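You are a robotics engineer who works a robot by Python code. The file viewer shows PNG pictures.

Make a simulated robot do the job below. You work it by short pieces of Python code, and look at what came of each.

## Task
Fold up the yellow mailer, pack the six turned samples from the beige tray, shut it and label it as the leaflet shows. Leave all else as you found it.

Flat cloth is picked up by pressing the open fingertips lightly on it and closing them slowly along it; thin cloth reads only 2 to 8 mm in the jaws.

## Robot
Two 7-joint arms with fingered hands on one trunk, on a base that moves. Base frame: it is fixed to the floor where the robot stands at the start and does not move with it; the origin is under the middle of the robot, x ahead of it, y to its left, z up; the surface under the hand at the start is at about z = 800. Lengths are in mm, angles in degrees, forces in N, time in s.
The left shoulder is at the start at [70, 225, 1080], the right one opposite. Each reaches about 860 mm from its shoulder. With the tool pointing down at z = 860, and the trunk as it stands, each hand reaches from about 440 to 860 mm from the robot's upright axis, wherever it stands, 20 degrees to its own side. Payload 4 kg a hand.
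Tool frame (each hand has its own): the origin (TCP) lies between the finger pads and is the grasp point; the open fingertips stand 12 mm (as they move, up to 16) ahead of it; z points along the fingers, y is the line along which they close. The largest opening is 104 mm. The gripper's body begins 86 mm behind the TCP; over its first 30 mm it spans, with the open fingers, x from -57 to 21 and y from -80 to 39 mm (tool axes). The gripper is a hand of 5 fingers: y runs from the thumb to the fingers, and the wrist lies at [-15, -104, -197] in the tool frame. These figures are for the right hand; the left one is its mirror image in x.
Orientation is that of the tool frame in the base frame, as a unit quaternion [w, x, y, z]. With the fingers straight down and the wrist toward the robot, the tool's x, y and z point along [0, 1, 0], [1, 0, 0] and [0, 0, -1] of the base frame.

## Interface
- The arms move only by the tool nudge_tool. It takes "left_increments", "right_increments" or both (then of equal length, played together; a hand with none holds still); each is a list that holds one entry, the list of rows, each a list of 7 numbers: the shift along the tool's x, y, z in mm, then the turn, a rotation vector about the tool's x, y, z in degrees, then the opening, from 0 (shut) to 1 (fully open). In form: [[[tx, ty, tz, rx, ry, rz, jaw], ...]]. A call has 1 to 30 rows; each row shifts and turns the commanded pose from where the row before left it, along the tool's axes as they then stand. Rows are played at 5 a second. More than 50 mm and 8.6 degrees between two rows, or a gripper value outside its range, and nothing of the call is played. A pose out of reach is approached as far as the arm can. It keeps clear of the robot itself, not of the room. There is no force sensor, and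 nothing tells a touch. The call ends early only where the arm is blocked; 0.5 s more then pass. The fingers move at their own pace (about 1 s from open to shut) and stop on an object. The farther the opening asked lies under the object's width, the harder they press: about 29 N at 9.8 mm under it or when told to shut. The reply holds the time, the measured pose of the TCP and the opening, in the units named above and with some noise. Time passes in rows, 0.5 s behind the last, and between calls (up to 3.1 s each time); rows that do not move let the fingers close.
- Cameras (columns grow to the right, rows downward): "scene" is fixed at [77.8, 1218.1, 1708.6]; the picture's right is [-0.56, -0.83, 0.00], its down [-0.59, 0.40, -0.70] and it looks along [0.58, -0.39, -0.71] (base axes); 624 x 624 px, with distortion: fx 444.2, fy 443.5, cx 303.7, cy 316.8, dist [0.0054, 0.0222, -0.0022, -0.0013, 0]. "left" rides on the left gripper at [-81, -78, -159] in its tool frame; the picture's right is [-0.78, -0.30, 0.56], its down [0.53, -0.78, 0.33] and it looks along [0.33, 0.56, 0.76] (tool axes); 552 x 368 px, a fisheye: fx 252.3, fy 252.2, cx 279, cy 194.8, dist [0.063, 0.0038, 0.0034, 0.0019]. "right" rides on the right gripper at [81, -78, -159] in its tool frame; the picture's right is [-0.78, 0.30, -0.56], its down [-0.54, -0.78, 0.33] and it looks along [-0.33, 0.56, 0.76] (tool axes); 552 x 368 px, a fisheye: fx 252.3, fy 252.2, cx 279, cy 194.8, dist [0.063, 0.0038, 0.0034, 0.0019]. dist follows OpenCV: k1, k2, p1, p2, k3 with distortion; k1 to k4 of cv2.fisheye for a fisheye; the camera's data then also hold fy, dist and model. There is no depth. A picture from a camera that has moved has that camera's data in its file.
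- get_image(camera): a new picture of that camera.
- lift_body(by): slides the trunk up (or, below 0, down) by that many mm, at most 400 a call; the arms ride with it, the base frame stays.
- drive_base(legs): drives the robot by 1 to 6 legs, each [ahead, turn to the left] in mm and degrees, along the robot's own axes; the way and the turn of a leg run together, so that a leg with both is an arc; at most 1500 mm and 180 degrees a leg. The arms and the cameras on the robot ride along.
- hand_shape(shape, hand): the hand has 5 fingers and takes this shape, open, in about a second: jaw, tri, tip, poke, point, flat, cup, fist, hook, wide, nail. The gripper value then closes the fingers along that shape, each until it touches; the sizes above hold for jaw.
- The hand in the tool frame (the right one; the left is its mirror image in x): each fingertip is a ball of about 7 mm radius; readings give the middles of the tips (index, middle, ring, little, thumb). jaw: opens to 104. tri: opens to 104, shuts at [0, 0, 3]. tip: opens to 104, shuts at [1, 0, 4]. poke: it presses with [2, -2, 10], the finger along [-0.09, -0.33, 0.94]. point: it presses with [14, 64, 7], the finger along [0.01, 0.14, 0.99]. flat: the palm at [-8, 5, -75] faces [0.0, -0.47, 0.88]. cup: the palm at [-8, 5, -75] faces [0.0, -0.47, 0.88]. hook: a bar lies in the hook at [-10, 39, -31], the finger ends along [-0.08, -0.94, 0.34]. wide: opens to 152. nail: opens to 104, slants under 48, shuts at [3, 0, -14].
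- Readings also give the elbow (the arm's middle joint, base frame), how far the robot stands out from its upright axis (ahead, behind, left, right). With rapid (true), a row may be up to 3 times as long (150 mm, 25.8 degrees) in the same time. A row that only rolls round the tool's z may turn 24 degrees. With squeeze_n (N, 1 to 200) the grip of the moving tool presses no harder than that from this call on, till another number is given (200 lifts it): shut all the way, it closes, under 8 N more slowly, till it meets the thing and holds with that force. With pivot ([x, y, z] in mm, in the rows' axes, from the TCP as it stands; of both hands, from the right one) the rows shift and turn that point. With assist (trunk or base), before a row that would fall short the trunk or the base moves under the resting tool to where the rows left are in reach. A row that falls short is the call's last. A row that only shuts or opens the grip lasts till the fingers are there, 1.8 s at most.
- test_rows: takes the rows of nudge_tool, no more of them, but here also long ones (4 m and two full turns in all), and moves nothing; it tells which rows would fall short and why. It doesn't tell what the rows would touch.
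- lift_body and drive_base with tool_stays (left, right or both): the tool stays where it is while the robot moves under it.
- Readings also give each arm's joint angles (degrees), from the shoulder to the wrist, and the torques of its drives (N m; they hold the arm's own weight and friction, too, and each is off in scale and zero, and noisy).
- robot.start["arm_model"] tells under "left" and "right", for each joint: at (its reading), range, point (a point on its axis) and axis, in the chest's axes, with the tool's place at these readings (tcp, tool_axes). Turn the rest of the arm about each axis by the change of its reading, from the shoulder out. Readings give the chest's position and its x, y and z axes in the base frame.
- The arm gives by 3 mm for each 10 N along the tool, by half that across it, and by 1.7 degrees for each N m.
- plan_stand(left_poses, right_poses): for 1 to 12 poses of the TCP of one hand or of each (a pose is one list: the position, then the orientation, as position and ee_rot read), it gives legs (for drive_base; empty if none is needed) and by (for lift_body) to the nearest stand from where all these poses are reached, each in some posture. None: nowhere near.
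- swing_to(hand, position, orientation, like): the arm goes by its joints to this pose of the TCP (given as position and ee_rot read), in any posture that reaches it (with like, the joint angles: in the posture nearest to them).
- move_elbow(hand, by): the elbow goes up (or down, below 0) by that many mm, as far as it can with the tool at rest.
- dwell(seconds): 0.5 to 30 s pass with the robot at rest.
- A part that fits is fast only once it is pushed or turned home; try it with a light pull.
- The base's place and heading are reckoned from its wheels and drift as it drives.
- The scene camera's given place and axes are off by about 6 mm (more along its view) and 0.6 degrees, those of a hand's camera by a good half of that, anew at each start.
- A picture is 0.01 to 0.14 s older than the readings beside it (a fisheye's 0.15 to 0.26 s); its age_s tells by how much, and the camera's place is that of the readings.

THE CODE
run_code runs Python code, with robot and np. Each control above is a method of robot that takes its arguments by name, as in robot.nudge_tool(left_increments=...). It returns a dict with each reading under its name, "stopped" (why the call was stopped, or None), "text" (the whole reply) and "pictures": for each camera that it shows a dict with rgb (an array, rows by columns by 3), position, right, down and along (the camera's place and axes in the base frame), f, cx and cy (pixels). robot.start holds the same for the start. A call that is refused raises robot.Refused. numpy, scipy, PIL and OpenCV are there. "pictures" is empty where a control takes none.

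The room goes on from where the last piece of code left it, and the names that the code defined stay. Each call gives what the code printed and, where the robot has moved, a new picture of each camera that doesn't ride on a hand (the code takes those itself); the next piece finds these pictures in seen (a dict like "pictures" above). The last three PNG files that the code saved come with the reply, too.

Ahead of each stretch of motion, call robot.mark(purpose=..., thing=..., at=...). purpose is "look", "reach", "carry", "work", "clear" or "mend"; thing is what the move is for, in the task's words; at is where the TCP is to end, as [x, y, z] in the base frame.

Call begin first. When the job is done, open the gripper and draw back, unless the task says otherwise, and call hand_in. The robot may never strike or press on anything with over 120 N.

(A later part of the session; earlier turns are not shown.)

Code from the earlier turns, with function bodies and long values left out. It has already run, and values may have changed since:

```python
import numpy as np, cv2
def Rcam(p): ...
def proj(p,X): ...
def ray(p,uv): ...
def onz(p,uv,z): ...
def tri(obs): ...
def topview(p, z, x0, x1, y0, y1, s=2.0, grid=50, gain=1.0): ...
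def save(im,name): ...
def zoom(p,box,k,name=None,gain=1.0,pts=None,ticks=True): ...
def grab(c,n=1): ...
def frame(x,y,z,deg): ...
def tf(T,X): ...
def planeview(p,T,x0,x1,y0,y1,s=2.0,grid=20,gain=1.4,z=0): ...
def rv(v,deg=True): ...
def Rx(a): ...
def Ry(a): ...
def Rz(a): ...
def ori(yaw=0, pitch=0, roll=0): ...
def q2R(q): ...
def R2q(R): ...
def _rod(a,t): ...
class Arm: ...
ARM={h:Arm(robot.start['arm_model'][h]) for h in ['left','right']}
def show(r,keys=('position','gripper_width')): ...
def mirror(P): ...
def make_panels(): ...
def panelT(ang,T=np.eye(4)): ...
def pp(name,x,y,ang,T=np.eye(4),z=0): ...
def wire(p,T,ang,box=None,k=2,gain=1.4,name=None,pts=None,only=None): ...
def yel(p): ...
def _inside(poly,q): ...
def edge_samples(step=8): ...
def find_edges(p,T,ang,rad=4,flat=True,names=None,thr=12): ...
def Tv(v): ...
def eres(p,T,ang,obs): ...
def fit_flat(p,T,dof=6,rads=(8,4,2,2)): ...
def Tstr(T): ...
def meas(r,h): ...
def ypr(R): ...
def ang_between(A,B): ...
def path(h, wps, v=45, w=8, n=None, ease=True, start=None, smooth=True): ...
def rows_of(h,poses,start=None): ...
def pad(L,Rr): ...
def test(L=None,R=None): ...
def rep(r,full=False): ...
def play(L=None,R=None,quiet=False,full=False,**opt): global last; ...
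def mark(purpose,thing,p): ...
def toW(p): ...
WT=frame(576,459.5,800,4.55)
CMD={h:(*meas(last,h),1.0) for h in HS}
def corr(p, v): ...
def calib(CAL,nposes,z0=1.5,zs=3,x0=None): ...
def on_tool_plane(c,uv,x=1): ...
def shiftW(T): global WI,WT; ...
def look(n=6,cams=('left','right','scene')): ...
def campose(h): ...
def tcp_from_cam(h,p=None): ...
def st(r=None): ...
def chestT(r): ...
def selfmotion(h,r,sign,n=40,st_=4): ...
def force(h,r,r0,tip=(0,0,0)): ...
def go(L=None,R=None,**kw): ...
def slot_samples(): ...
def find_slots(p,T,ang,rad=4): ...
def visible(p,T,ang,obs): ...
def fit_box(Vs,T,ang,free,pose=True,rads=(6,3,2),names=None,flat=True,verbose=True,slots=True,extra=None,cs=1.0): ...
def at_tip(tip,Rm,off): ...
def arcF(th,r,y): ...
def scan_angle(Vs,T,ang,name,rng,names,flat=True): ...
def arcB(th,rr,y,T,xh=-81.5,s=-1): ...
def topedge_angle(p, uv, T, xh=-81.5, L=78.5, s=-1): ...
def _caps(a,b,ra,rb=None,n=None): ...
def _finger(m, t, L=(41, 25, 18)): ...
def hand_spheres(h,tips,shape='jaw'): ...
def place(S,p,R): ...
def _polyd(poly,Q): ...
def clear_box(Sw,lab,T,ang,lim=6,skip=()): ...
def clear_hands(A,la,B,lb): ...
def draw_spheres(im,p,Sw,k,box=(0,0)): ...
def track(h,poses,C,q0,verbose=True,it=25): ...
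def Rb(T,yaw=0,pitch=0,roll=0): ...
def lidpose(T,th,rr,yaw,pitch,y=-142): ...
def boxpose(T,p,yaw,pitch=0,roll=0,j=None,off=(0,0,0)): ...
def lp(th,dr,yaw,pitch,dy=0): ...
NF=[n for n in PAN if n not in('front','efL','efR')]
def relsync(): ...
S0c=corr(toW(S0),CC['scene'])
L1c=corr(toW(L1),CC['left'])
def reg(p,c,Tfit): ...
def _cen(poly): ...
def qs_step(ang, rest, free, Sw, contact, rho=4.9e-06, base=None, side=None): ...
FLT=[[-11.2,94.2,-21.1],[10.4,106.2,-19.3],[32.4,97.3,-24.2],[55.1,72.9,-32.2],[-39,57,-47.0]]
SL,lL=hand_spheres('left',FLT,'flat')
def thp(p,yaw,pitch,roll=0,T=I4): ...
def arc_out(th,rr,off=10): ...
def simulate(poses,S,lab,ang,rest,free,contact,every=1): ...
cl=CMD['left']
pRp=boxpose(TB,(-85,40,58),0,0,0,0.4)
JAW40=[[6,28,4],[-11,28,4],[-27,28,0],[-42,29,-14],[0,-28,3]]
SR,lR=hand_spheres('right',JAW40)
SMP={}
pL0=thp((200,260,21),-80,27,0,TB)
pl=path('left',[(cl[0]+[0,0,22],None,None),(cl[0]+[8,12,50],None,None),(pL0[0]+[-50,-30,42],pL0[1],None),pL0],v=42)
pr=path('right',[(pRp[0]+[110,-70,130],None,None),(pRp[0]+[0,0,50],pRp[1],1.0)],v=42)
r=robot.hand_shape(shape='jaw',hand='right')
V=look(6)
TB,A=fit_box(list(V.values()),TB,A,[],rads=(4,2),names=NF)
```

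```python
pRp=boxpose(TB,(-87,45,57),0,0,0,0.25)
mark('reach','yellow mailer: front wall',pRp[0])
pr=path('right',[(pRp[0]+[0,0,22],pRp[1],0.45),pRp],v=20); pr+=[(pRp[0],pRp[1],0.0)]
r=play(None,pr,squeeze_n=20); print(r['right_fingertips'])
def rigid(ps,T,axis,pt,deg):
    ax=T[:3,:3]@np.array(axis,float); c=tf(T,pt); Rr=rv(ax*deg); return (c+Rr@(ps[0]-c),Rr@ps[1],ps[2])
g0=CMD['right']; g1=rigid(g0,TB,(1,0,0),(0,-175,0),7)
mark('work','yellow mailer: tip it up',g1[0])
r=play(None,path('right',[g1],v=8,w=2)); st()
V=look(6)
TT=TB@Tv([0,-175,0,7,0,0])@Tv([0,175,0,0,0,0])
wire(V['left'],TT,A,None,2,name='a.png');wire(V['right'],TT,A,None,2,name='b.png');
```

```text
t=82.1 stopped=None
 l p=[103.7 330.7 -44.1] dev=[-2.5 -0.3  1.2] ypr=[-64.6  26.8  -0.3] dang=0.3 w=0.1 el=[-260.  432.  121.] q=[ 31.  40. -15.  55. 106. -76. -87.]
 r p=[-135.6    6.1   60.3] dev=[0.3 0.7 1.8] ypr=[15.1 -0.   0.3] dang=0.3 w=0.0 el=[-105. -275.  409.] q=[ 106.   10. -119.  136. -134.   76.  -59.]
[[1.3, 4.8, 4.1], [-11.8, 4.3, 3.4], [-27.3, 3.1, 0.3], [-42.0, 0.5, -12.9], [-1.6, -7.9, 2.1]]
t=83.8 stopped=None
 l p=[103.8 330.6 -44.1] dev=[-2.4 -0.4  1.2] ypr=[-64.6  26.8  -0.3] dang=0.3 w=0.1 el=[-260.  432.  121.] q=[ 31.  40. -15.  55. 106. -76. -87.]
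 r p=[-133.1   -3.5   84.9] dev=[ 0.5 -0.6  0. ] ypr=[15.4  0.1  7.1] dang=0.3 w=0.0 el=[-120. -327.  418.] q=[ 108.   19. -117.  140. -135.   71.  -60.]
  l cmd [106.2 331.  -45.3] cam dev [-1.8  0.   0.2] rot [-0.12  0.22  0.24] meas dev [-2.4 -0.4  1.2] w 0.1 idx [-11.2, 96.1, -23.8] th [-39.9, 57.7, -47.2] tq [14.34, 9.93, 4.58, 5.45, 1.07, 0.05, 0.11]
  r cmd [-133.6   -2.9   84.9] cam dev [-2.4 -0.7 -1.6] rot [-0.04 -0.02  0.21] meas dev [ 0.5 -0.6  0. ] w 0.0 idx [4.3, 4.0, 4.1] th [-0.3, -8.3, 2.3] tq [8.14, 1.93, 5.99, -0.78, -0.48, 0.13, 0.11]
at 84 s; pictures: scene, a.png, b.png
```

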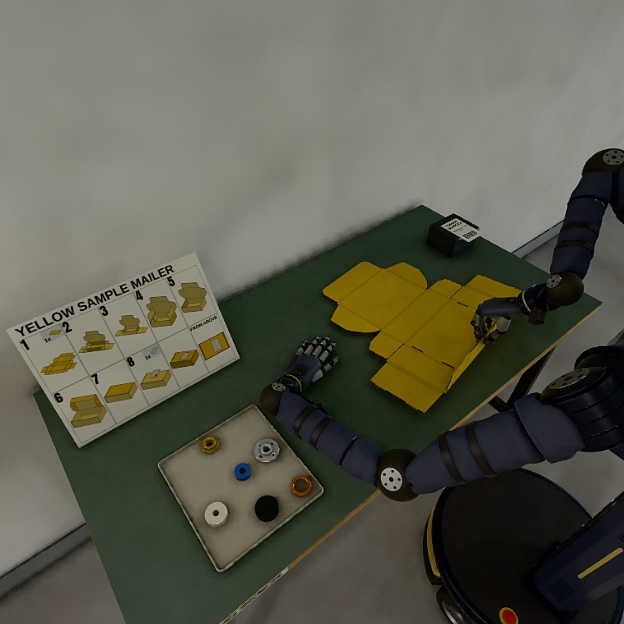

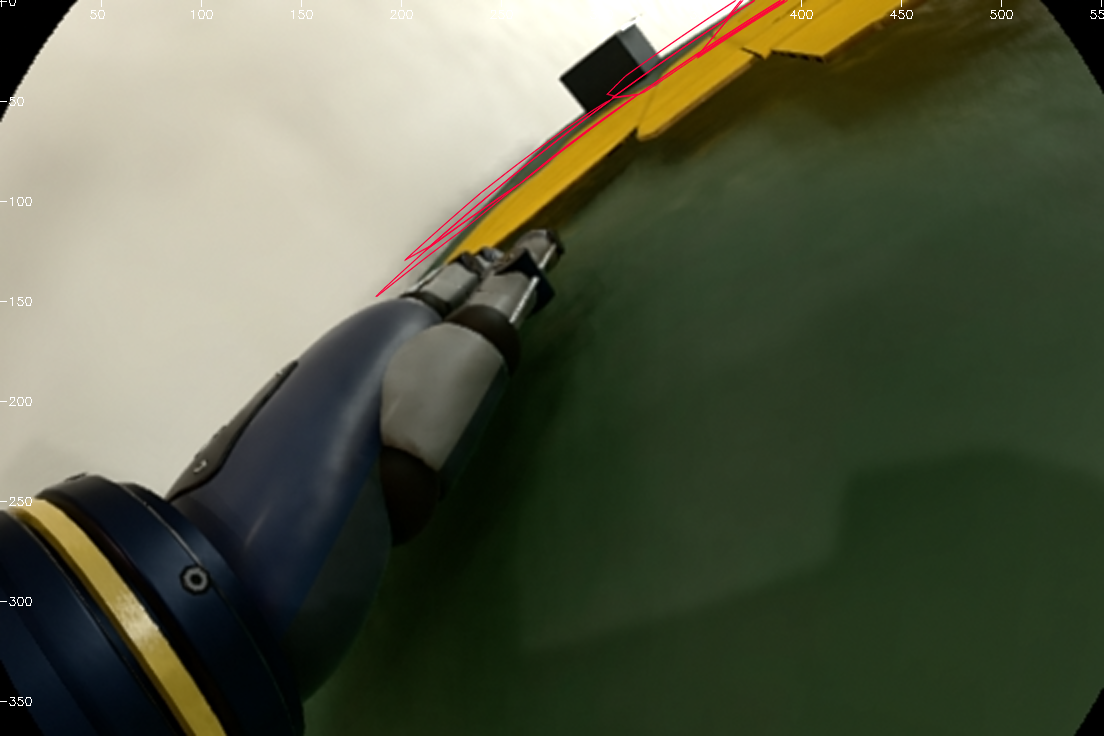

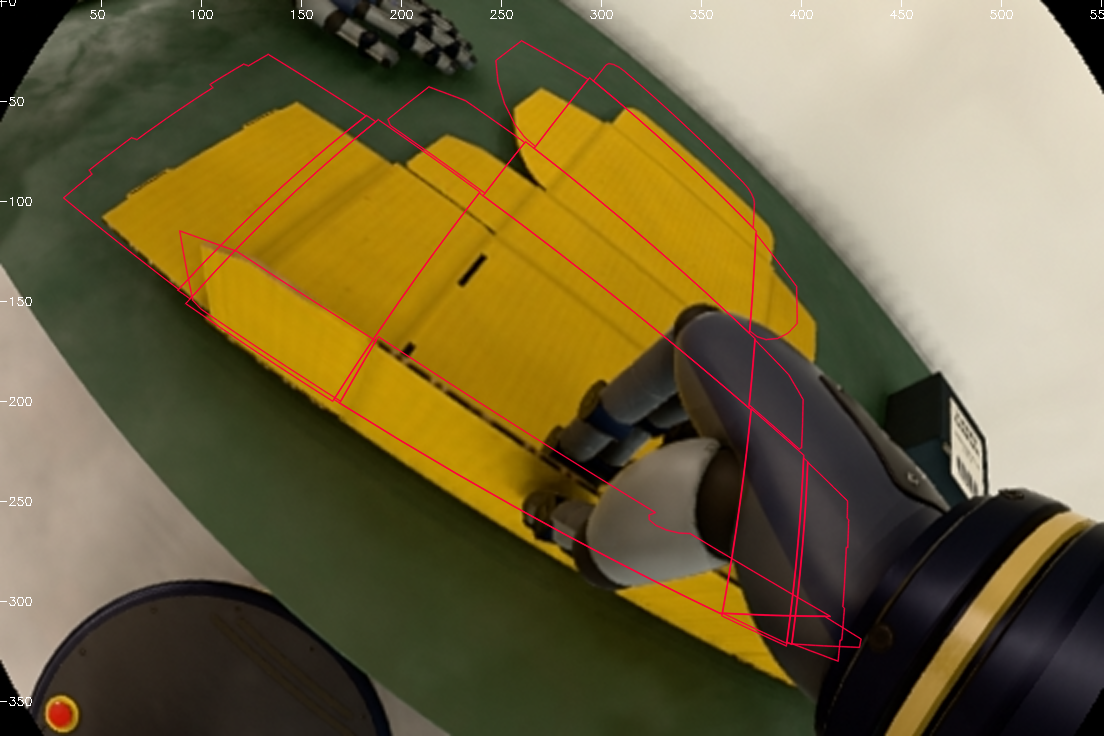

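```python
s=open('u.py').read(); i=s.rindex('def fit_box'); j=s.index('def _caps')
f6=s[i:j].replace('def fit_box','def fit_box6').replace('v[3+i]','v[6+i]').replace('T@frame(v[0],v[1],0,v[2])','T@Tv(v[:6])').replace('3+nf','6+nf')
open('u.py','a').write(f6); exec(f6)
T6=frame(-37,-20,12,10)@Tv([0,0,0,3,4,0])
A6={'front':86,'back':4,'lid':1}
wire(V['scene'],T6,A6,(300,240,540,430),6,name='a.png')
try:
    T6,A6=fit_box6([V['scene']],T6,A6,['back','lid','sideL','sideR'],rads=(10,8,6,4),names=NF)
    T6,A6=fit_box6(list(V.values()),T6,A6,['front','back','lid','sideL','sideR'],rads=(8,5,3,2))
except Exception as e: print(e)
wire(V['scene'],T6,A6,(300,240,540,430),6,name='a.png');wire(V['left'],T6,A6,(180,0,480,200),4,name='b.png');wire(V['right'],T6,A6,None,2,name='c.png')
for n,x,y in [('wingL',287,188),('wingL',228,188),('wingL',182,157),('lid',316,118),('back',158,126),('ebL',141,204),('inL',76,291),('wingR',260,-188),('base',81,-129),('base',81,129),('base',-81,-129)]: print(n,x,y,np.round(pp(n,x,y,A6,T6),1))
```

```text
([-49.0, -31.2, 20.0], [10.32, 4.86, 2.31]) {'front': 86.0, 'back': 2.1, 'lid': 2.2, 'sideL': 0.4, 'sideR': -0.1} [197] 0.12 [[0.0, -0.0, 0.0]]
([-48.4, -32.0, 19.3], [10.29, 4.34, 2.27]) {'front': 84.0, 'back': 0.9, 'lid': 2.8, 'sideL': 0.2, 'sideR': -0.2} [113, 160, 220] 0.17 [[1.3, 0.0, -0.6], [0.5, -1.1, -0.5], [-0.0, -0.0, 0.0]]
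wingL 287 188 [200.7 203.8  14.5]
wingL 228 188 [142.6 193.4  15.1]
wingL 182 157 [102.8 154.8  14.4]
lid 316 118 [241.5 140.   11.4]
back 158 126 [ 84.6 120.1  13.4]
ebL 141 204 [ 54.2 193.8  17.6]
inL 76 291 [-24.8 267.8  25.6]
wingR 260 -188 [ 2.401e+02 -1.708e+02 -1.000e-01]
base 81 -129 [  53.8 -144.4    8. ]
base 81 129 [  8.5 109.3  18.2]
base -81 -129 [-105.2 -173.3   20.3]
at 84 s; pictures: a.png, b.png, c.png
```

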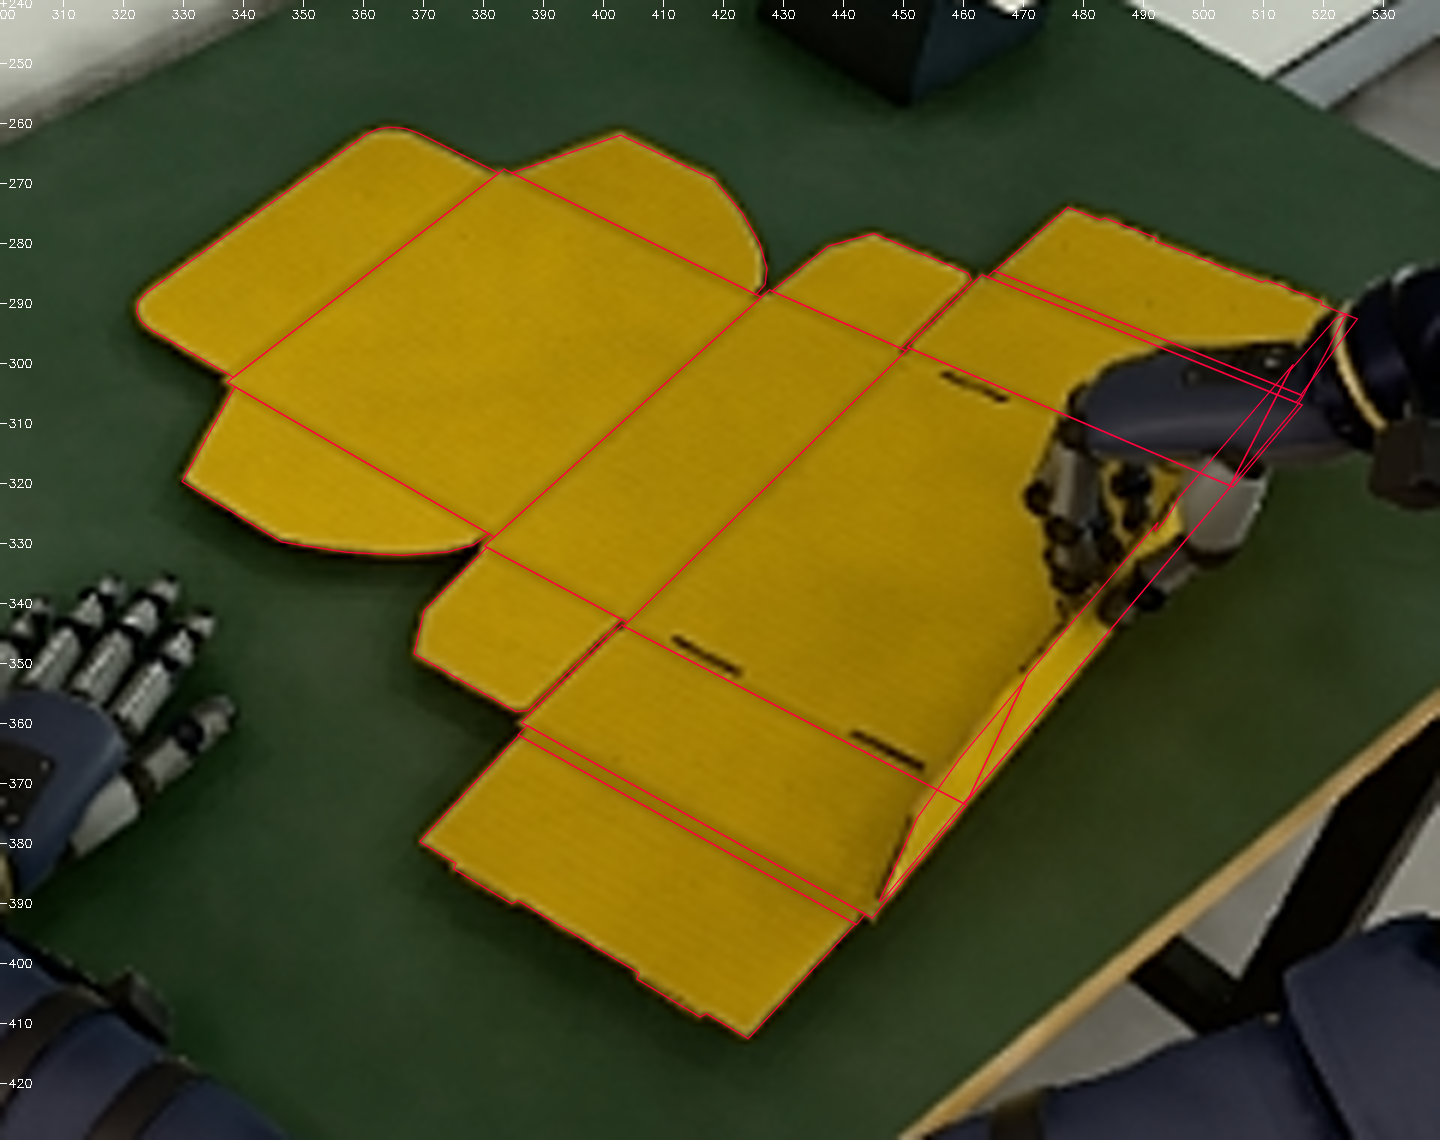

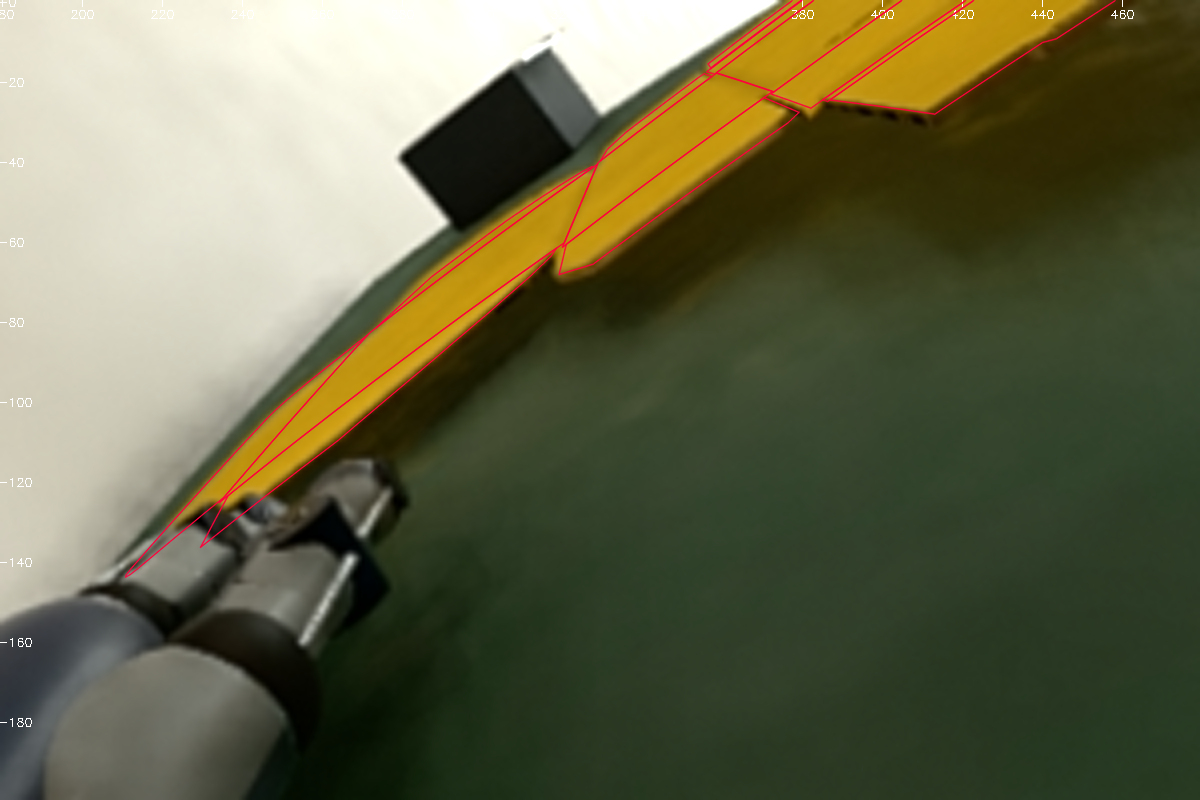

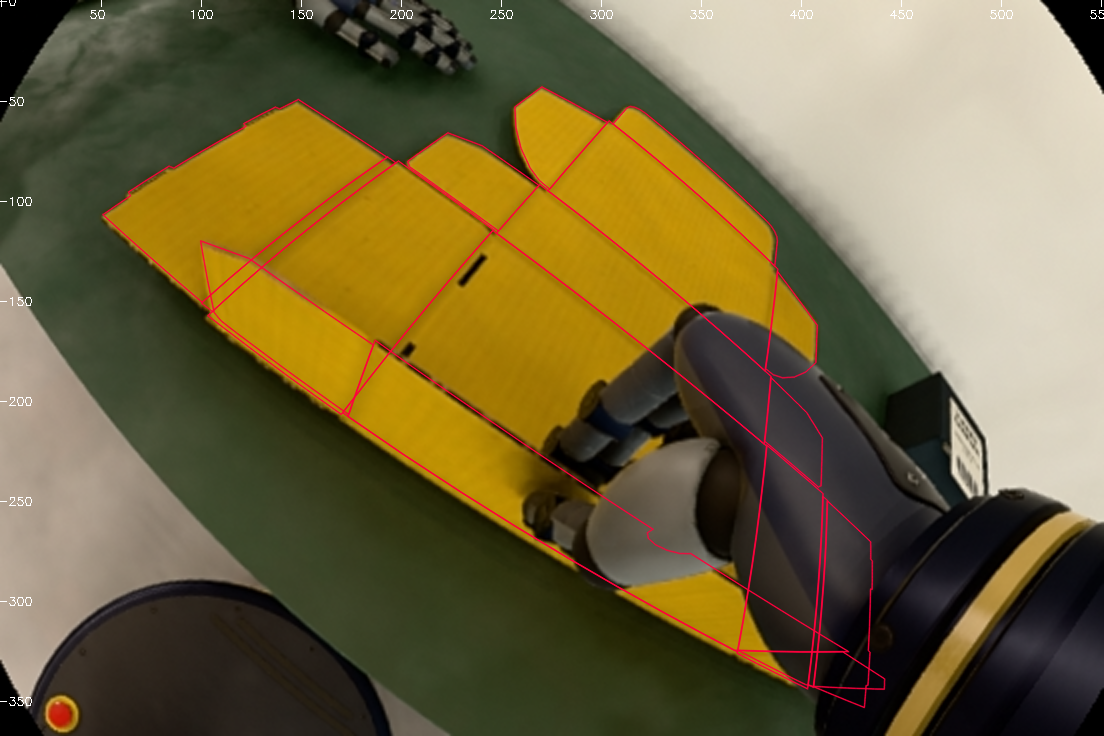

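```python
Tf=frame(T6[0,3],T6[1,3],1.5,10.3)
g2=rigid(CMD['right'],Tf,(1,0,0),(0,-110,20),5.5)
r=play(None,path('right',[g2],v=6,w=2),quiet=True)
V=look(6)
T6=T6@Tv([0,0,6,3,0,0])
T6,A6=fit_box6([V['scene']],T6,A6,['back','lid'],rads=(8,6,4),names=NF)
T6,A6=fit_box6(list(V.values()),T6,A6,['front','back','lid','sideL','sideR'],rads=(6,3,2))
wire(V['left'],T6,A6,(180,0,480,200),4,name='b.png')
for n,x,y in [('wingL',287,188),('wingL',228,188),('wingL',182,157),('lid',316,118),('back',158,126),('ebL',141,204),('inL',76,291),('wingR',260,-188),('base',81,-129),('base',81,129),('base',-81,-129)]: print(n,x,y,np.round(pp(n,x,y,A6,T6),1))
```

```text
([-49.3, -34.1, 33.1], [10.3, 6.21, 4.64]) {'front': 84.0, 'back': 1.4, 'lid': 3.2, 'sideL': 0.2, 'sideR': -0.2} [191] 0.15 [[-0.0, -0.0, -0.0]]
([-47.8, -36.4, 29.8], [10.33, 5.5, 4.62]) {'front': 83.9, 'back': 1.0, 'lid': 3.1, 'sideL': 0.3, 'sideR': 0.6} [75, 160, 214] 0.18 [[-0.8, -1.1, -0.4], [-0.9, 0.1, 1.3], [0.0, -0.0, -0.0]]
wingL 287 188 [201.9 198.7  27.8]
wingL 228 188 [143.8 188.4  29.3]
wingL 182 157 [103.9 150.   28. ]
lid 316 118 [242.4 135.   21.4]
back 158 126 [ 85.5 115.4  26.1]
ebL 141 204 [ 55.5 189.   33.7]
inL 76 291 [-23.  262.8  46.7]
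wingR 260 -188 [ 239.7 -175.2   -1.7]
base 81 -129 [  53.6 -148.7   11.7]
base 81 129 [  9.5 104.7  32.4]
base -81 -129 [-105.  -177.6   27.3]
at 85 s; pictures: scene, b.png
```

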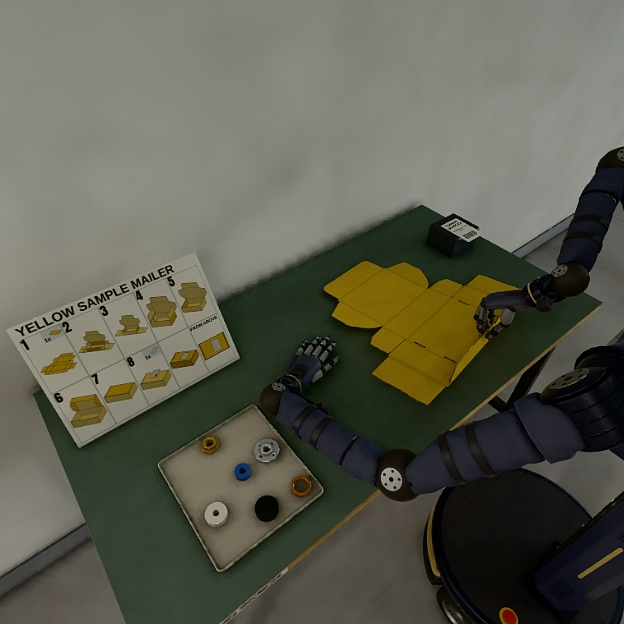

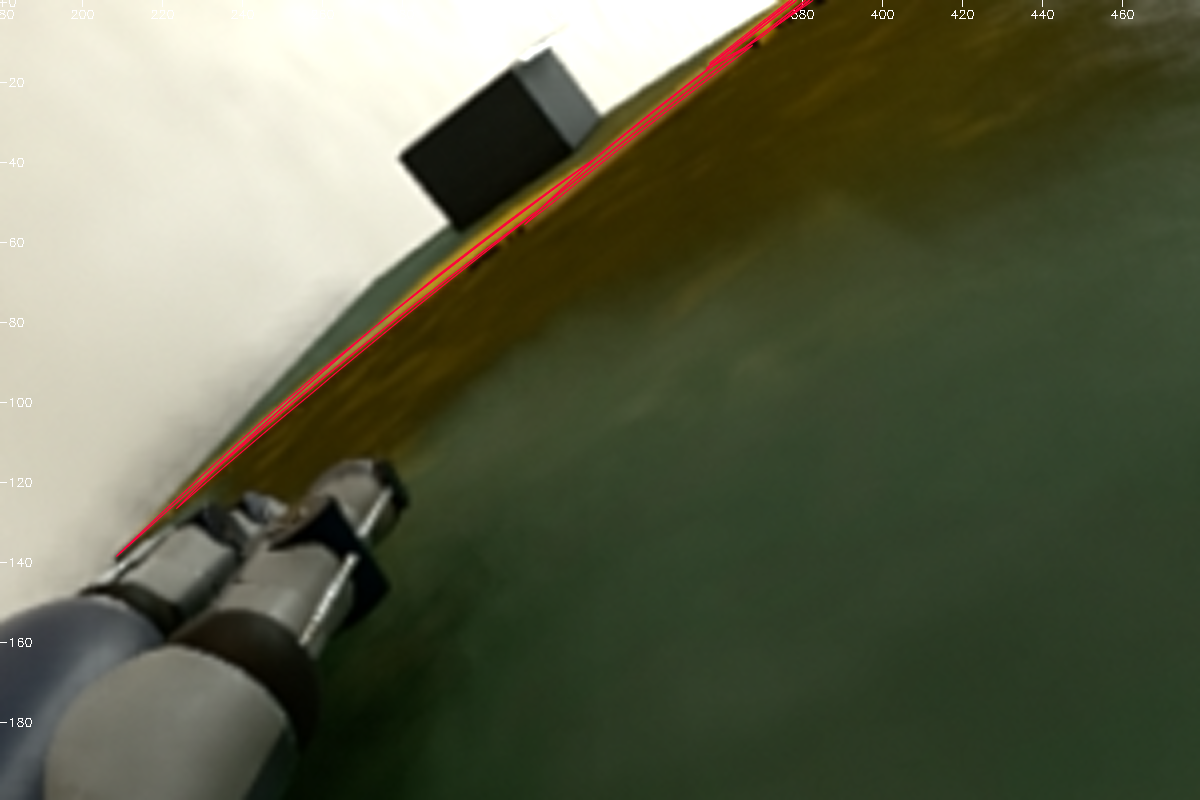

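```python
Tf=frame(-47.5,-30,1.5,10.3)
KI=[((196,255,14),-76,27.5),((192,205,14),-78,28),((188,168,19),-80,30),((184,138,25),-81,30)]
pl=path('left',[thp(*k,T=Tf) for k in KI],v=22)
for a in pl: print(np.round(a[0]),clear_box(place(SL,*a[:2]),lL,T6,A6,3))
test(pl,None)
mark('reach','yellow mailer: under the lid',pl[-1][0])
r=play(pl,None); print(r['left_fingertips'])
V=look(5); zoom(V['scene'],(300,240,540,430),5,'a.png',1.5); zoom(V['left'],(0,0,552,368),2,'b.png',1.5); zoom(V['right'],(0,0,552,368),2,'c.png',1.5);
```

```text
[110. 325. -47.] {}
[118. 313. -51.] {'thenar-table': 2}
[124. 295. -53.] {'thenar-table': 0}
[127. 276. -53.] {'thenar-table': 0}
[129. 256. -53.] {'middle-wingL': 3, 'thenar-table': 0}
[132. 236. -52.] {'ring-wingL': -1, 'middle-wingL': -2, 'index-wingL': 2, 'thenar-table': -1}
[134. 217. -50.] {'little-wingL': -7, 'ring-wingL': -7, 'middle-wingL': -9, 'index-wingL': -5, 'thenar-table': 1}
[136. 197. -47.] {'middle-lid': -7, 'index-lid': 1, 'thumb-wingL': -2, 'middle-wingL': -7, 'index-wingL': -9, 'little-wingL': -6, 'ring-wingL': -8}
[137. 183. -44.] {'ring-lid': -4, 'middle-lid': -4, 'index-lid': -7, 'thumb-wingL': -7, 'middle-wingL': -3, 'index-wingL': -8, 'little-wingL': -7, 'ring-wingL': -4}
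[137. 176. -43.] {'ring-lid': -2, 'middle-lid': -2, 'index-lid': -7, 'thumb-wingL': -7, 'middle-wingL': -1, 'index-wingL': -6, 'little-wingL': -7, 'ring-wingL': -2}
every row is in reach
left fingertips at the last pose, as now bent (base frame): [[718.0, 578.0, 828.0], [743.0, 576.0, 828.0], [759.0, 595.0, 828.0], [769.0, 626.0, 829.0], [673.0, 608.0, 828.0]]
t=87.6 stopped=None
 l p=[135.9 175.  -41.2] dev=[-1.2 -0.9  1.5] ypr=[-70.5  30.   -0. ] dang=0.2 w=0.1 el=[-223.  366.  101.] q=[ 36.  28. -22.  59. 100. -68. -82.]
 r p=[-132.4  -10.3  100.3] dev=[-0.  -0.7  1. ] ypr=[15.1  0.3 12.5] dang=0.2 w=0.0 el=[-131. -362.  412.] q=[ 108.   26. -116.  142. -137.   66.  -61.]
[[-11.2, 96.1, -23.8], [10.3, 104.6, -17.7], [32.8, 97.4, -24.3], [55.0, 76.0, -37.5], [-39.9, 57.7, -47.2]]
at 88 s; pictures: scene, a.png, b.png, c.png
```

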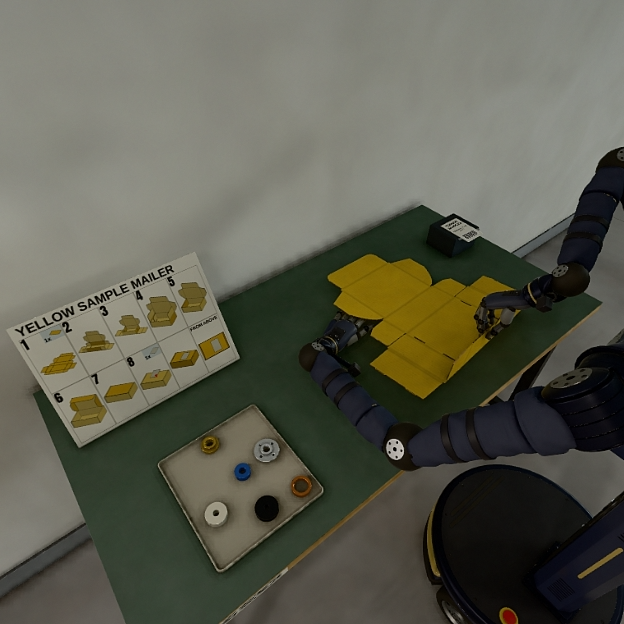

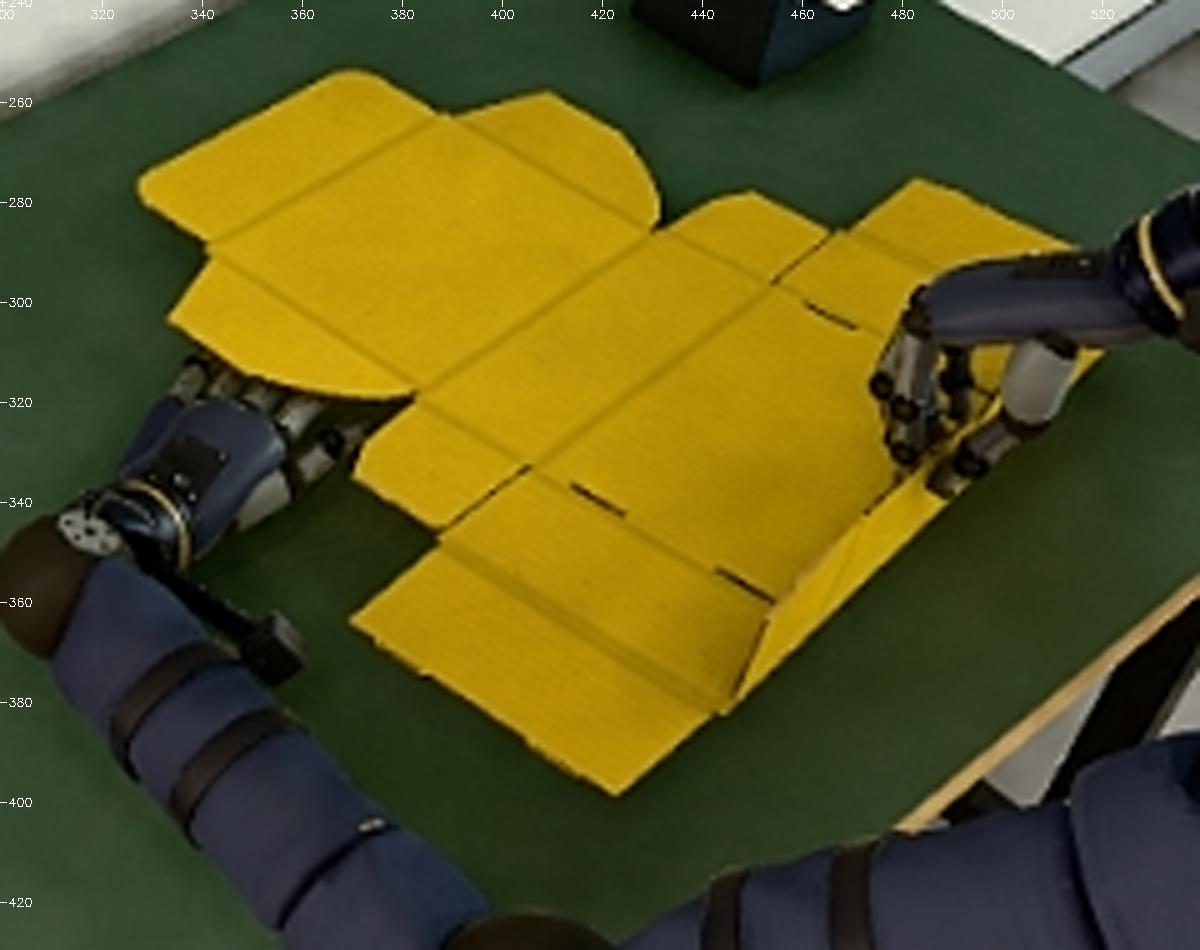

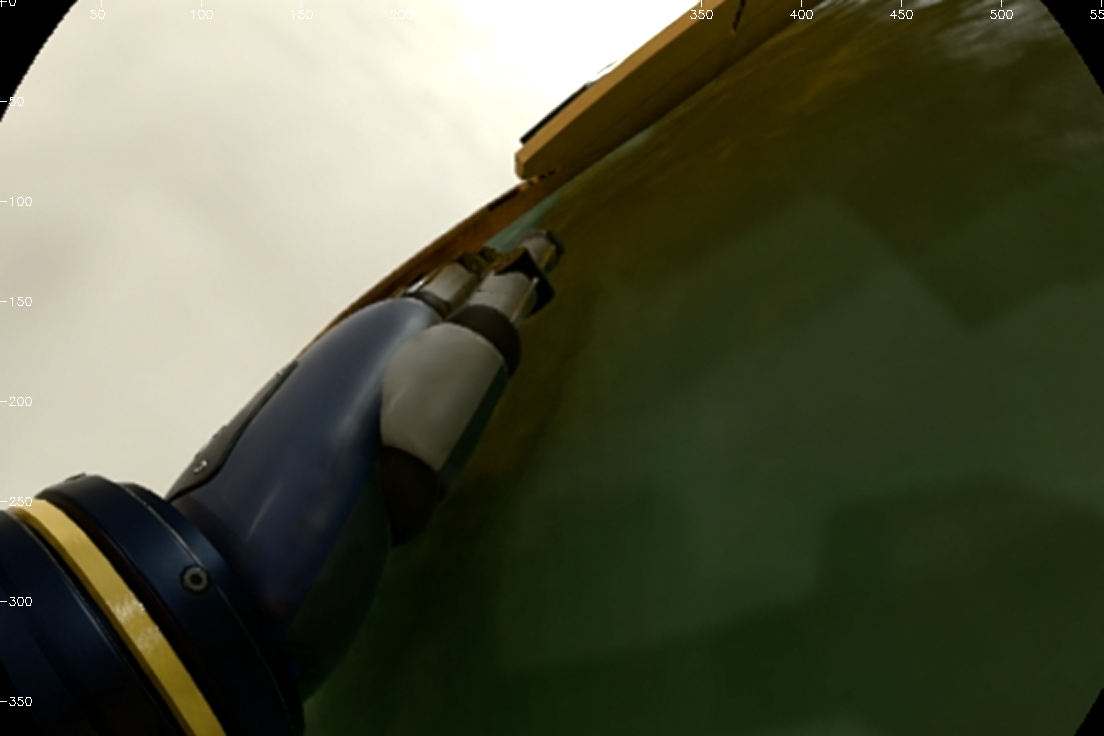

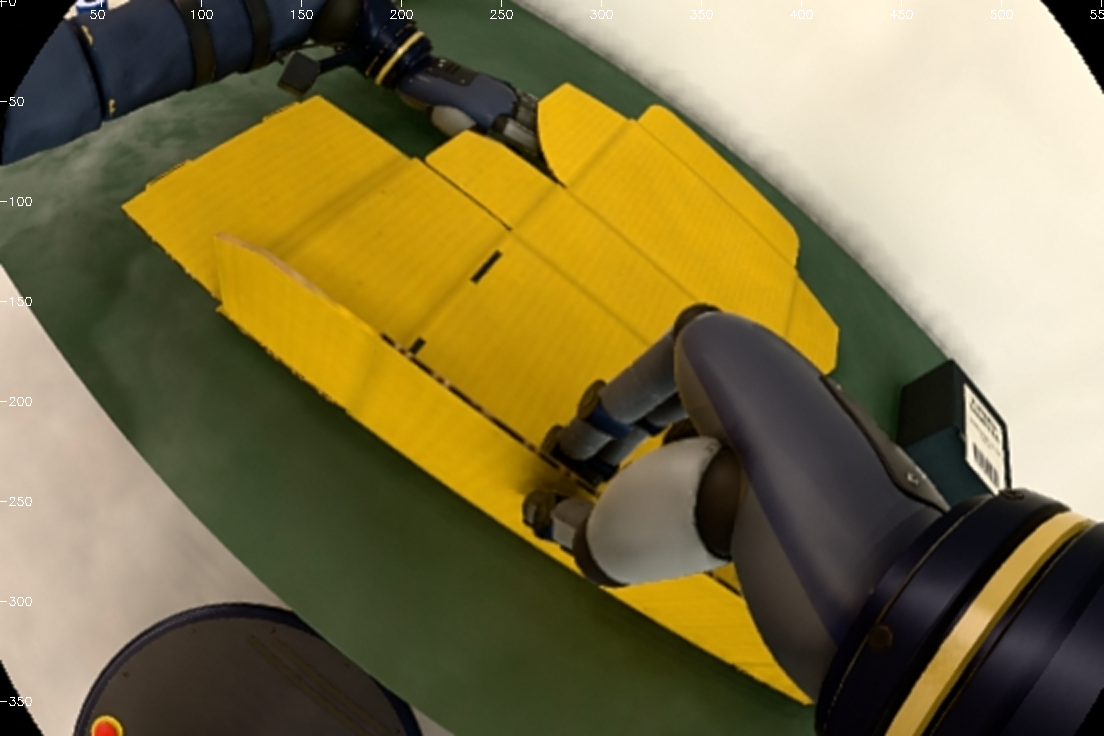

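```python
gd=rigid(g0,TB,(1,0,0),(0,-175,0),2.5); gd=(gd[0],Rb(TB,0,0,5),0.0)
mark('work','yellow mailer: set it down',gd[0])
pr=path('right',[gd],v=10,w=3); pr+=[(gd[0],gd[1],0.3)]
r=play(None,pr,quiet=True,squeeze_n=200)
FLR=np.array(FLT)*[-1,1,1]; MIDR=FLR[1]; SRf,lRf=hand_spheres('right',FLR,'flat')
PRh=boxpose(Tf,(-3,-45,8),80,23,0,1.0,MIDR)
mark('reach','yellow mailer: floor panel',PRh[0])
pr=path('right',[(gd[0]+[0,0,45],None,0.6),(PRh[0]+[-10,30,175],Rb(Tf,45,12),1.0),(PRh[0]+[0,0,140],PRh[1],1.0)],v=35)
test(None,pr+path('right',[(PRh[0]+[0,0,-30],None,None)],start=pr[-1]))
r=play(None,pr)
r=robot.hand_shape(shape='flat',hand='right'); last=r; print(r['right_fingertips'])
V=look(6)
T6=frame(-47,-30,20,8)@Tv([0,0,0,5,-3,0])
T6,A6=fit_box6([V['scene']],T6,A6,['back','lid','wingL'],rads=(10,8,6,4),names=NF)
T6,A6=fit_box6(list(V.values()),T6,A6,['front','back','lid','wingL','sideR'],rads=(6,3,2))
wire(V['scene'],T6,A6,(300,240,540,430),5,name='a.png');wire(V['right'],T6,A6,None,2,name='c.png');
```

```text
right hand would fall short: row 9, 10, 11, 12, 13 (row 9: joint 7 at its end (1 is at the shoulder); short by 5.0 mm and 4.0 degrees; another posture of the arm reaches the last pose; with assist the robot looks for a place from which the rows are in reach)
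right fingertips at the last pose, as now bent (base frame): [[529.0, 315.0, 726.0], [546.0, 316.0, 726.0], [563.0, 317.0, 730.0], [577.0, 315.0, 742.0], [538.0, 272.0, 709.0]]
t=93.1 stopped=None
 l p=[136.  175.  -41.4] dev=[-1.1 -1.   1.3] ypr=[-70.5  30.   -0. ] dang=0.2 w=0.0 el=[-224.  367.   95.] q=[ 36.  28. -22.  60. 100. -68. -81.]
 r p=[ -61.5 -139.   123.1] dev=[-9.2 26.1 32.9] ypr=[58.9 12.9  0.5] dang=32.9 w=97.7 el=[-275. -504.  438.] q=[ 131.   57. -146.  131.  -92.   12. -172.]
[[11.0, 92.7, -21.3], [-10.9, 101.5, -14.9], [-32.4, 94.8, -20.5], [-53.7, 71.8, -30.7], [47.6, 52.6, -45.2]]
([-54.6, -32.3, 19.6], [6.1, -2.58, 3.53]) {'front': 83.9, 'back': 1.8, 'lid': 3.0, 'sideL': 0.3, 'sideR': 0.6, 'wingL': 3.7} [211] 0.16 [[-0.0, -0.0, -0.0]]
([-52.7, -35.0, 14.8], [5.83, -3.63, 3.04]) {'front': 85.5, 'back': 1.1, 'lid': 3.6, 'sideL': 0.3, 'sideR': 2.3, 'wingL': 2.7} [110, 183, 239] 0.22 [[-0.1, 1.1, 0.8], [2.4, 3.5, -1.0], [-0.1, 0.1, -0.1]]
at 94 s; pictures: scene, a.png, c.png
```

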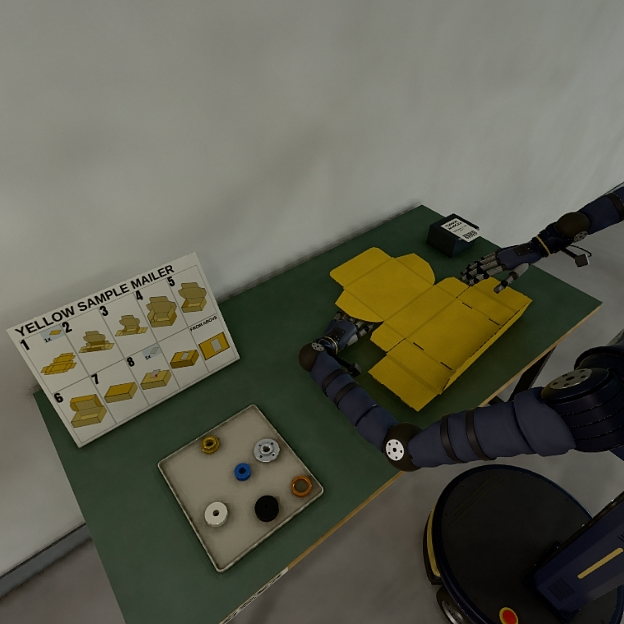

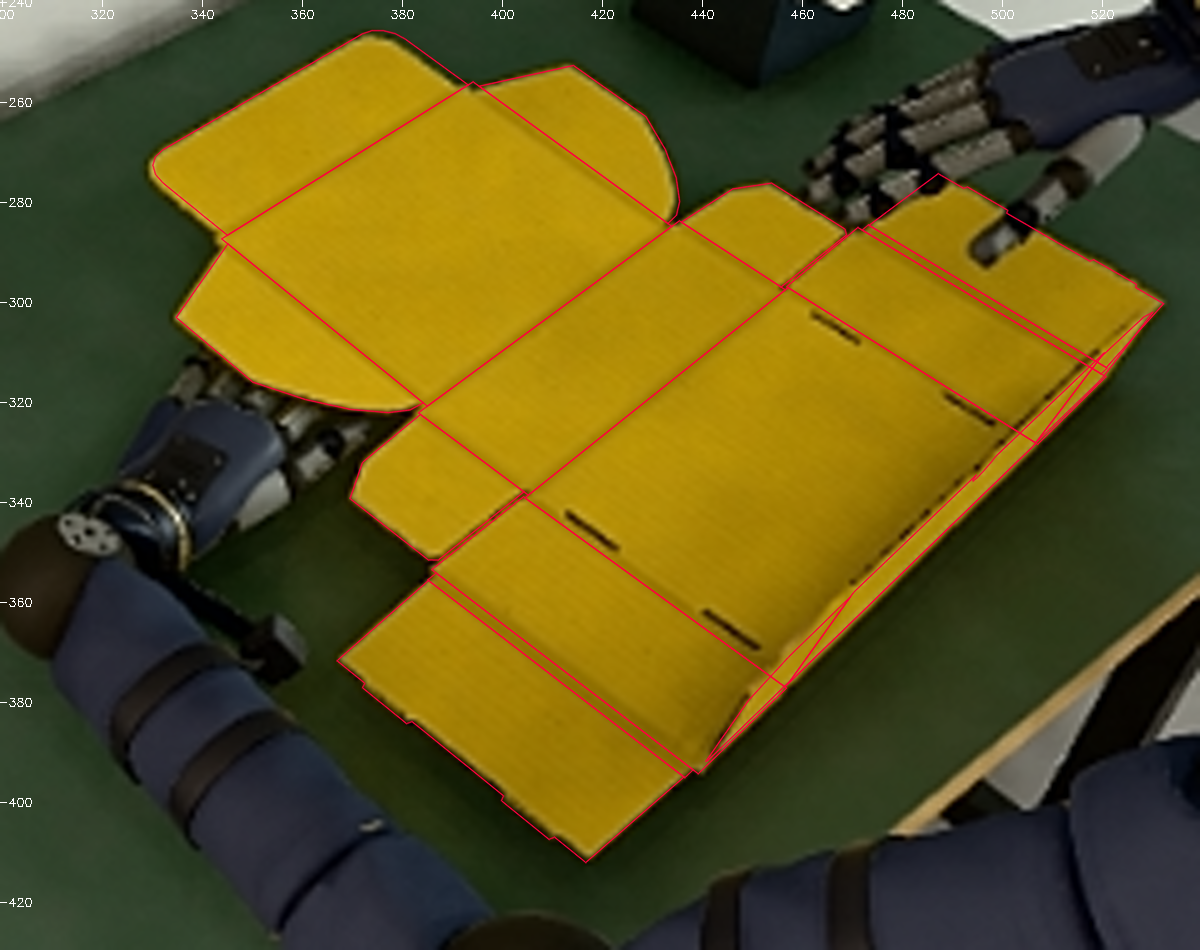

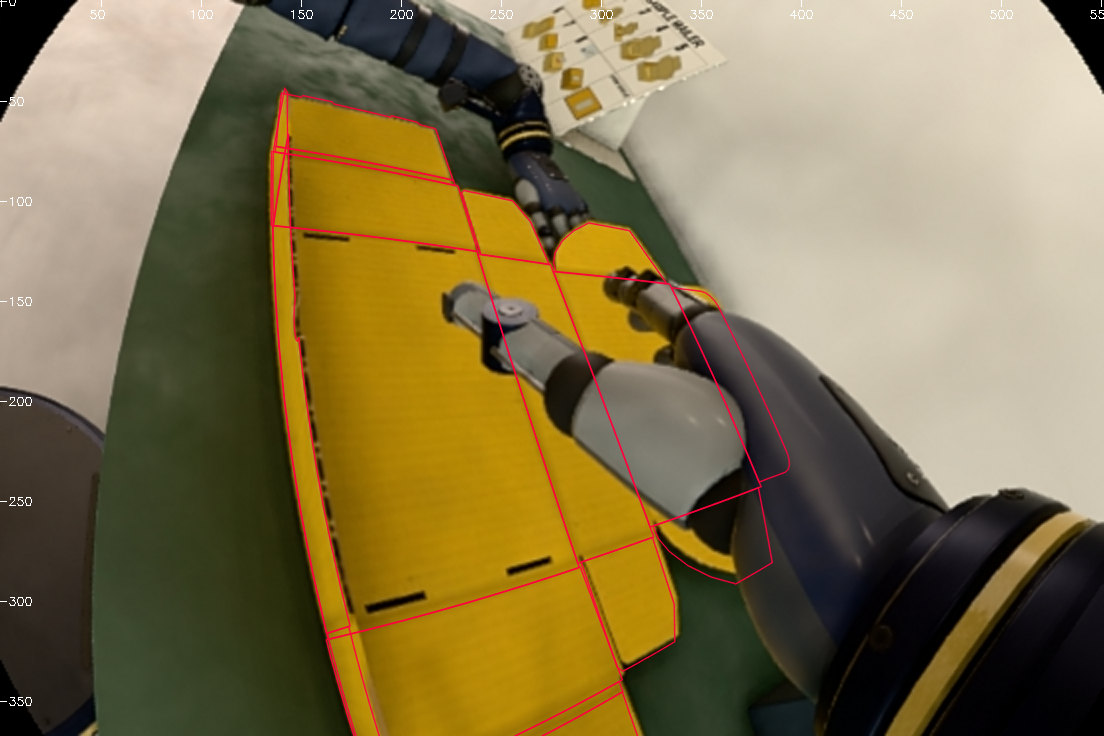

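```python
Tf=frame(-52.5,-33,1.5,5.9)
PRh=boxpose(Tf,(-3,-45,8),80,23,0,1.0,MIDR)
C=chestT(last); Ci=np.linalg.inv(C); q0=np.array(last['right_joint angles'])
tgt=(PRh[0]+[0,0,150],PRh[1])
for seed_ in ([10,50,-25,125,70,-46,-38],[40,60,-45,125,65,-40,-20]):
    q1,e,el=ARM['right'].ik(tf(Ci,tgt[0]),Ci[:3,:3]@tgt[1],seed_); print(np.round(q1),e,np.round(tf(C,el)))
    for u in np.linspace(0,1,9):
        p,Rm,P,_=ARM['right'].fk(q0+(q1-q0)*u,True); p=tf(C,p); Rm=C[:3,:3]@Rm; Sw=place(SRf,p,Rm)
        print('  ',np.round(p),ypr(Rm),'low',round((Sw[:,2]-Sw[:,3]).min()),'el',np.round(tf(C,P[3])),clear_box(Sw,lRf,T6,A6,40))
    track('right',[(PRh[0]+[0,0,z],PRh[1],1) for z in (80,-10)],C,q1)
```

```text
[ 25.  53. -22. 114. 108. -71. -53.] 3.983904616842722e-13 [-322. -488.  148.]
   [ -61. -141.  125.] [58.8 13.   0.5] low 160 el [-274. -503.  439.] {}
   [-62. -54. 188.] [44.5 21.5 39.7] low 189 el [-248. -500.  407.] {}
   [-25. -17. 264.] [ -1.9 -10.4  79.5] low 206 el [-231. -496.  370.] {}
   [ 40. -35. 309.] [-126.7 -122.1   51.9] low 204 el [-222. -493.  329.] {}
   [103. -87. 293.] [-141.3 -119.4    8.4] low 184 el [-223. -491.  287.] {}
   [ 127. -141.  224.] [-160.8 -102.6  -31.8] low 129 el [-234. -489.  246.] {}
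   [  95. -169.  140.] [147.4 -50.7 -53.8] low 88 el [-255. -488.  207.] {}
   [  20. -170.   90.] [ 98.    1.7 -33.9] low 97 el [-285. -488.  174.] {}
   [ -68. -167.  100.] [85.9 23.   0. ] low 149 el [-322. -488.  148.] {}
[ -68. -167.   30.] [ 18.  49. -24. 109. 104. -68. -62.] err 0 el [-341. -476.  123.] m 35
[ -68. -167.  -60.] [ 12.  44. -25.  99. 101. -67. -75.] err 0 el [-355. -451.   92.] m 45
[ 26.  55. -25. 114. 110. -68. -54.] 5.136653818117002e-13 [-322. -495.  159.]
   [ -61. -141.  125.] [58.8 13.   0.5] low 160 el [-274. -503.  439.] {}
   [-62. -57. 186.] [43.9 20.9 39.8] low 187 el [-250. -501.  407.] {}
   [-25. -22. 260.] [ -5.7 -14.   78.9] low 201 el [-233. -498.  370.] {}
   [ 41. -40. 302.] [-125.3 -120.3   51.6] low 197 el [-226. -496.  331.] {}
   [102. -92. 286.] [-140.8 -118.2    8.4] low 176 el [-228. -495.  290.] {}
   [ 125. -145.  217.] [-160.7 -101.6  -31.5] low 122 el [-239. -494.  251.] {}
   [  93. -173.  135.] [147.9 -50.6 -53.4] low 84 el [-259. -494.  215.] {}
   [  19. -173.   88.] [ 98.5   1.6 -33.9] low 94 el [-287. -494.  183.] {}
   [ -68. -167.  100.] [85.9 23.   0. ] low 149 el [-322. -495.  159.] {}
[ -68. -167.   30.] [ 19.  51. -25. 109. 106. -67. -63.] err 0 el [-339. -481.  130.] m 35
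[ -68. -167.  -60.] [ 13.  44. -27.  99. 102. -66. -75.] err 0 el [-354. -455.   96.] m 45
at 94 s; pictures: none, as the robot has not moved
```

```python
def jointpath(h,qa,qb,S,lab,n=7):
    for u in np.linspace(0,1,n):
        p,Rm,P,_=ARM[h].fk(qa+(qb-qa)*u,True); p=tf(C,p); Rm=C[:3,:3]@Rm; Sw=place(S,p,Rm)
        print('  ',np.round(p),ypr(Rm),'low',round((Sw[:,2]-Sw[:,3]).min()),'el',np.round(tf(C,P[3])))
qf=q0+[0,0,0,0,180,-2*q0[5],180]
jointpath('right',q0,qf,SRf,lRf); print()
tgt=(PRh[0]+[0,0,110],PRh[1])
q1,e,el=ARM['right'].ik(tf(Ci,tgt[0]),Ci[:3,:3]@tgt[1],[30,55,-30,114,108,-65,-53]); print(np.round(q1),e)
jointpath('right',qf,q1,SRf,lRf,9)
```

```text
[ -61. -141.  125.] [58.8 13.   0.5] low 160 el [-274. -503.  439.]
   [-82. -97. 164.] [15.3 -5.  46.9] low 134 el [-274. -503.  439.]
   [-53. -79. 209.] [-77.8 -80.   46. ] low 115 el [-274. -503.  439.]
   [ -6. -98. 220.] [-119.9  -98.7   -1.4] low 105 el [-274. -503.  439.]
   [  15. -133.  188.] [-163.6  -78.4  -48.4] low 114 el [-274. -503.  439.]
   [ -10. -153.  144.] [101.3  -2.1 -46.3] low 140 el [-274. -503.  439.]
   [ -61. -141.  125.] [58.8 13.   0.5] low 160 el [-274. -503.  439.]

[ 20.  51. -23. 111. 106. -69. -58.] 6.427376253608602e-13
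   [ -61. -141.  125.] [58.8 13.   0.5] low 160 el [-274. -503.  439.]
   [ -62. -114.  113.] [66.1 11.3 -1.3] low 145 el [-247. -499.  406.]
   [-63. -91. 107.] [72.5 11.  -2.1] low 138 el [-228. -495.  367.]
   [-64. -74. 104.] [77.8 11.9 -2.3] low 136 el [-220. -491.  323.]
   [-64. -67. 102.] [81.8 13.7 -2.2] low 137 el [-222. -488.  279.]
   [-61. -72.  99.] [84.5 16.  -1.8] low 138 el [-235. -486.  235.]
   [-59. -90.  92.] [86.  18.6 -1.3] low 135 el [-259. -484.  194.]
   [ -59. -123.   79.] [86.4 21.  -0.7] low 126 el [-292. -483.  160.]
   [ -68. -167.   60.] [85.9 23.  -0. ] low 109 el [-333. -482.  134.]
at 94 s; pictures: none, as the robot has not moved
```

```python
def swing(h,p,Rm,like):
    global last
    r=robot.swing_to(hand=h,position=[float(x) for x in tf(WT,p)],orientation=[float(x) for x in R2q(WT[:3,:3]@Rm)],like=[float(x) for x in like]); last=r
    CMD[h]=(np.array(p,float),Rm,CMD[h][2]); rep(r); return r
tgt=(PRh[0]+[0,0,150],PRh[1])
mark('reach','yellow mailer: floor panel',PRh[0])
try: swing('right',*tgt,[26,55,-25,114,110,-68,-54])
except robot.Refused as e: print('refused',e)
print(last['right_fingertips'])
V=look(6)
T6,A6=fit_box6(list(V.values()),T6,A6,['front','back','lid','wingL','sideR'],rads=(6,3,2))
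wire(V['right'],T6,A6,None,2,name='c.png');
```

```text
t=99.2 stopped=None
 l p=[136.  175.1 -41.4] dev=[-1.1 -0.9  1.3] ypr=[-70.3  30.    0. ] dang=0.4 w=0.0 el=[-223.  369.   99.] q=[ 36.  28. -22.  59. 100. -68. -82.]
 r p=[ -68.2 -166.9   99.8] dev=[-0.5  0.4 -0.4] ypr=[86.  22.8 -0. ] dang=0.2 w=95.9 el=[-324. -494.  160.] q=[ 26.  55. -25. 114. 110. -68. -54.]
[[10.7, 95.9, -24.7], [-10.2, 105.9, -18.4], [-32.8, 96.4, -24.0], [-53.7, 72.2, -30.9], [40.1, 57.0, -49.1]]
([-55.7, -34.3, 15.3], [5.83, -6.73, 0.86]) {'front': 86.2, 'back': 0.8, 'lid': 3.5, 'sideL': 0.3, 'sideR': 1.7, 'wingL': 2.9} [109, 101, 211] 0.17 [[-1.2, -0.6, 0.1], [-0.8, 2.0, -1.4], [-0.1, 0.1, -0.1]]
at 99 s; pictures: scene, c.png
```

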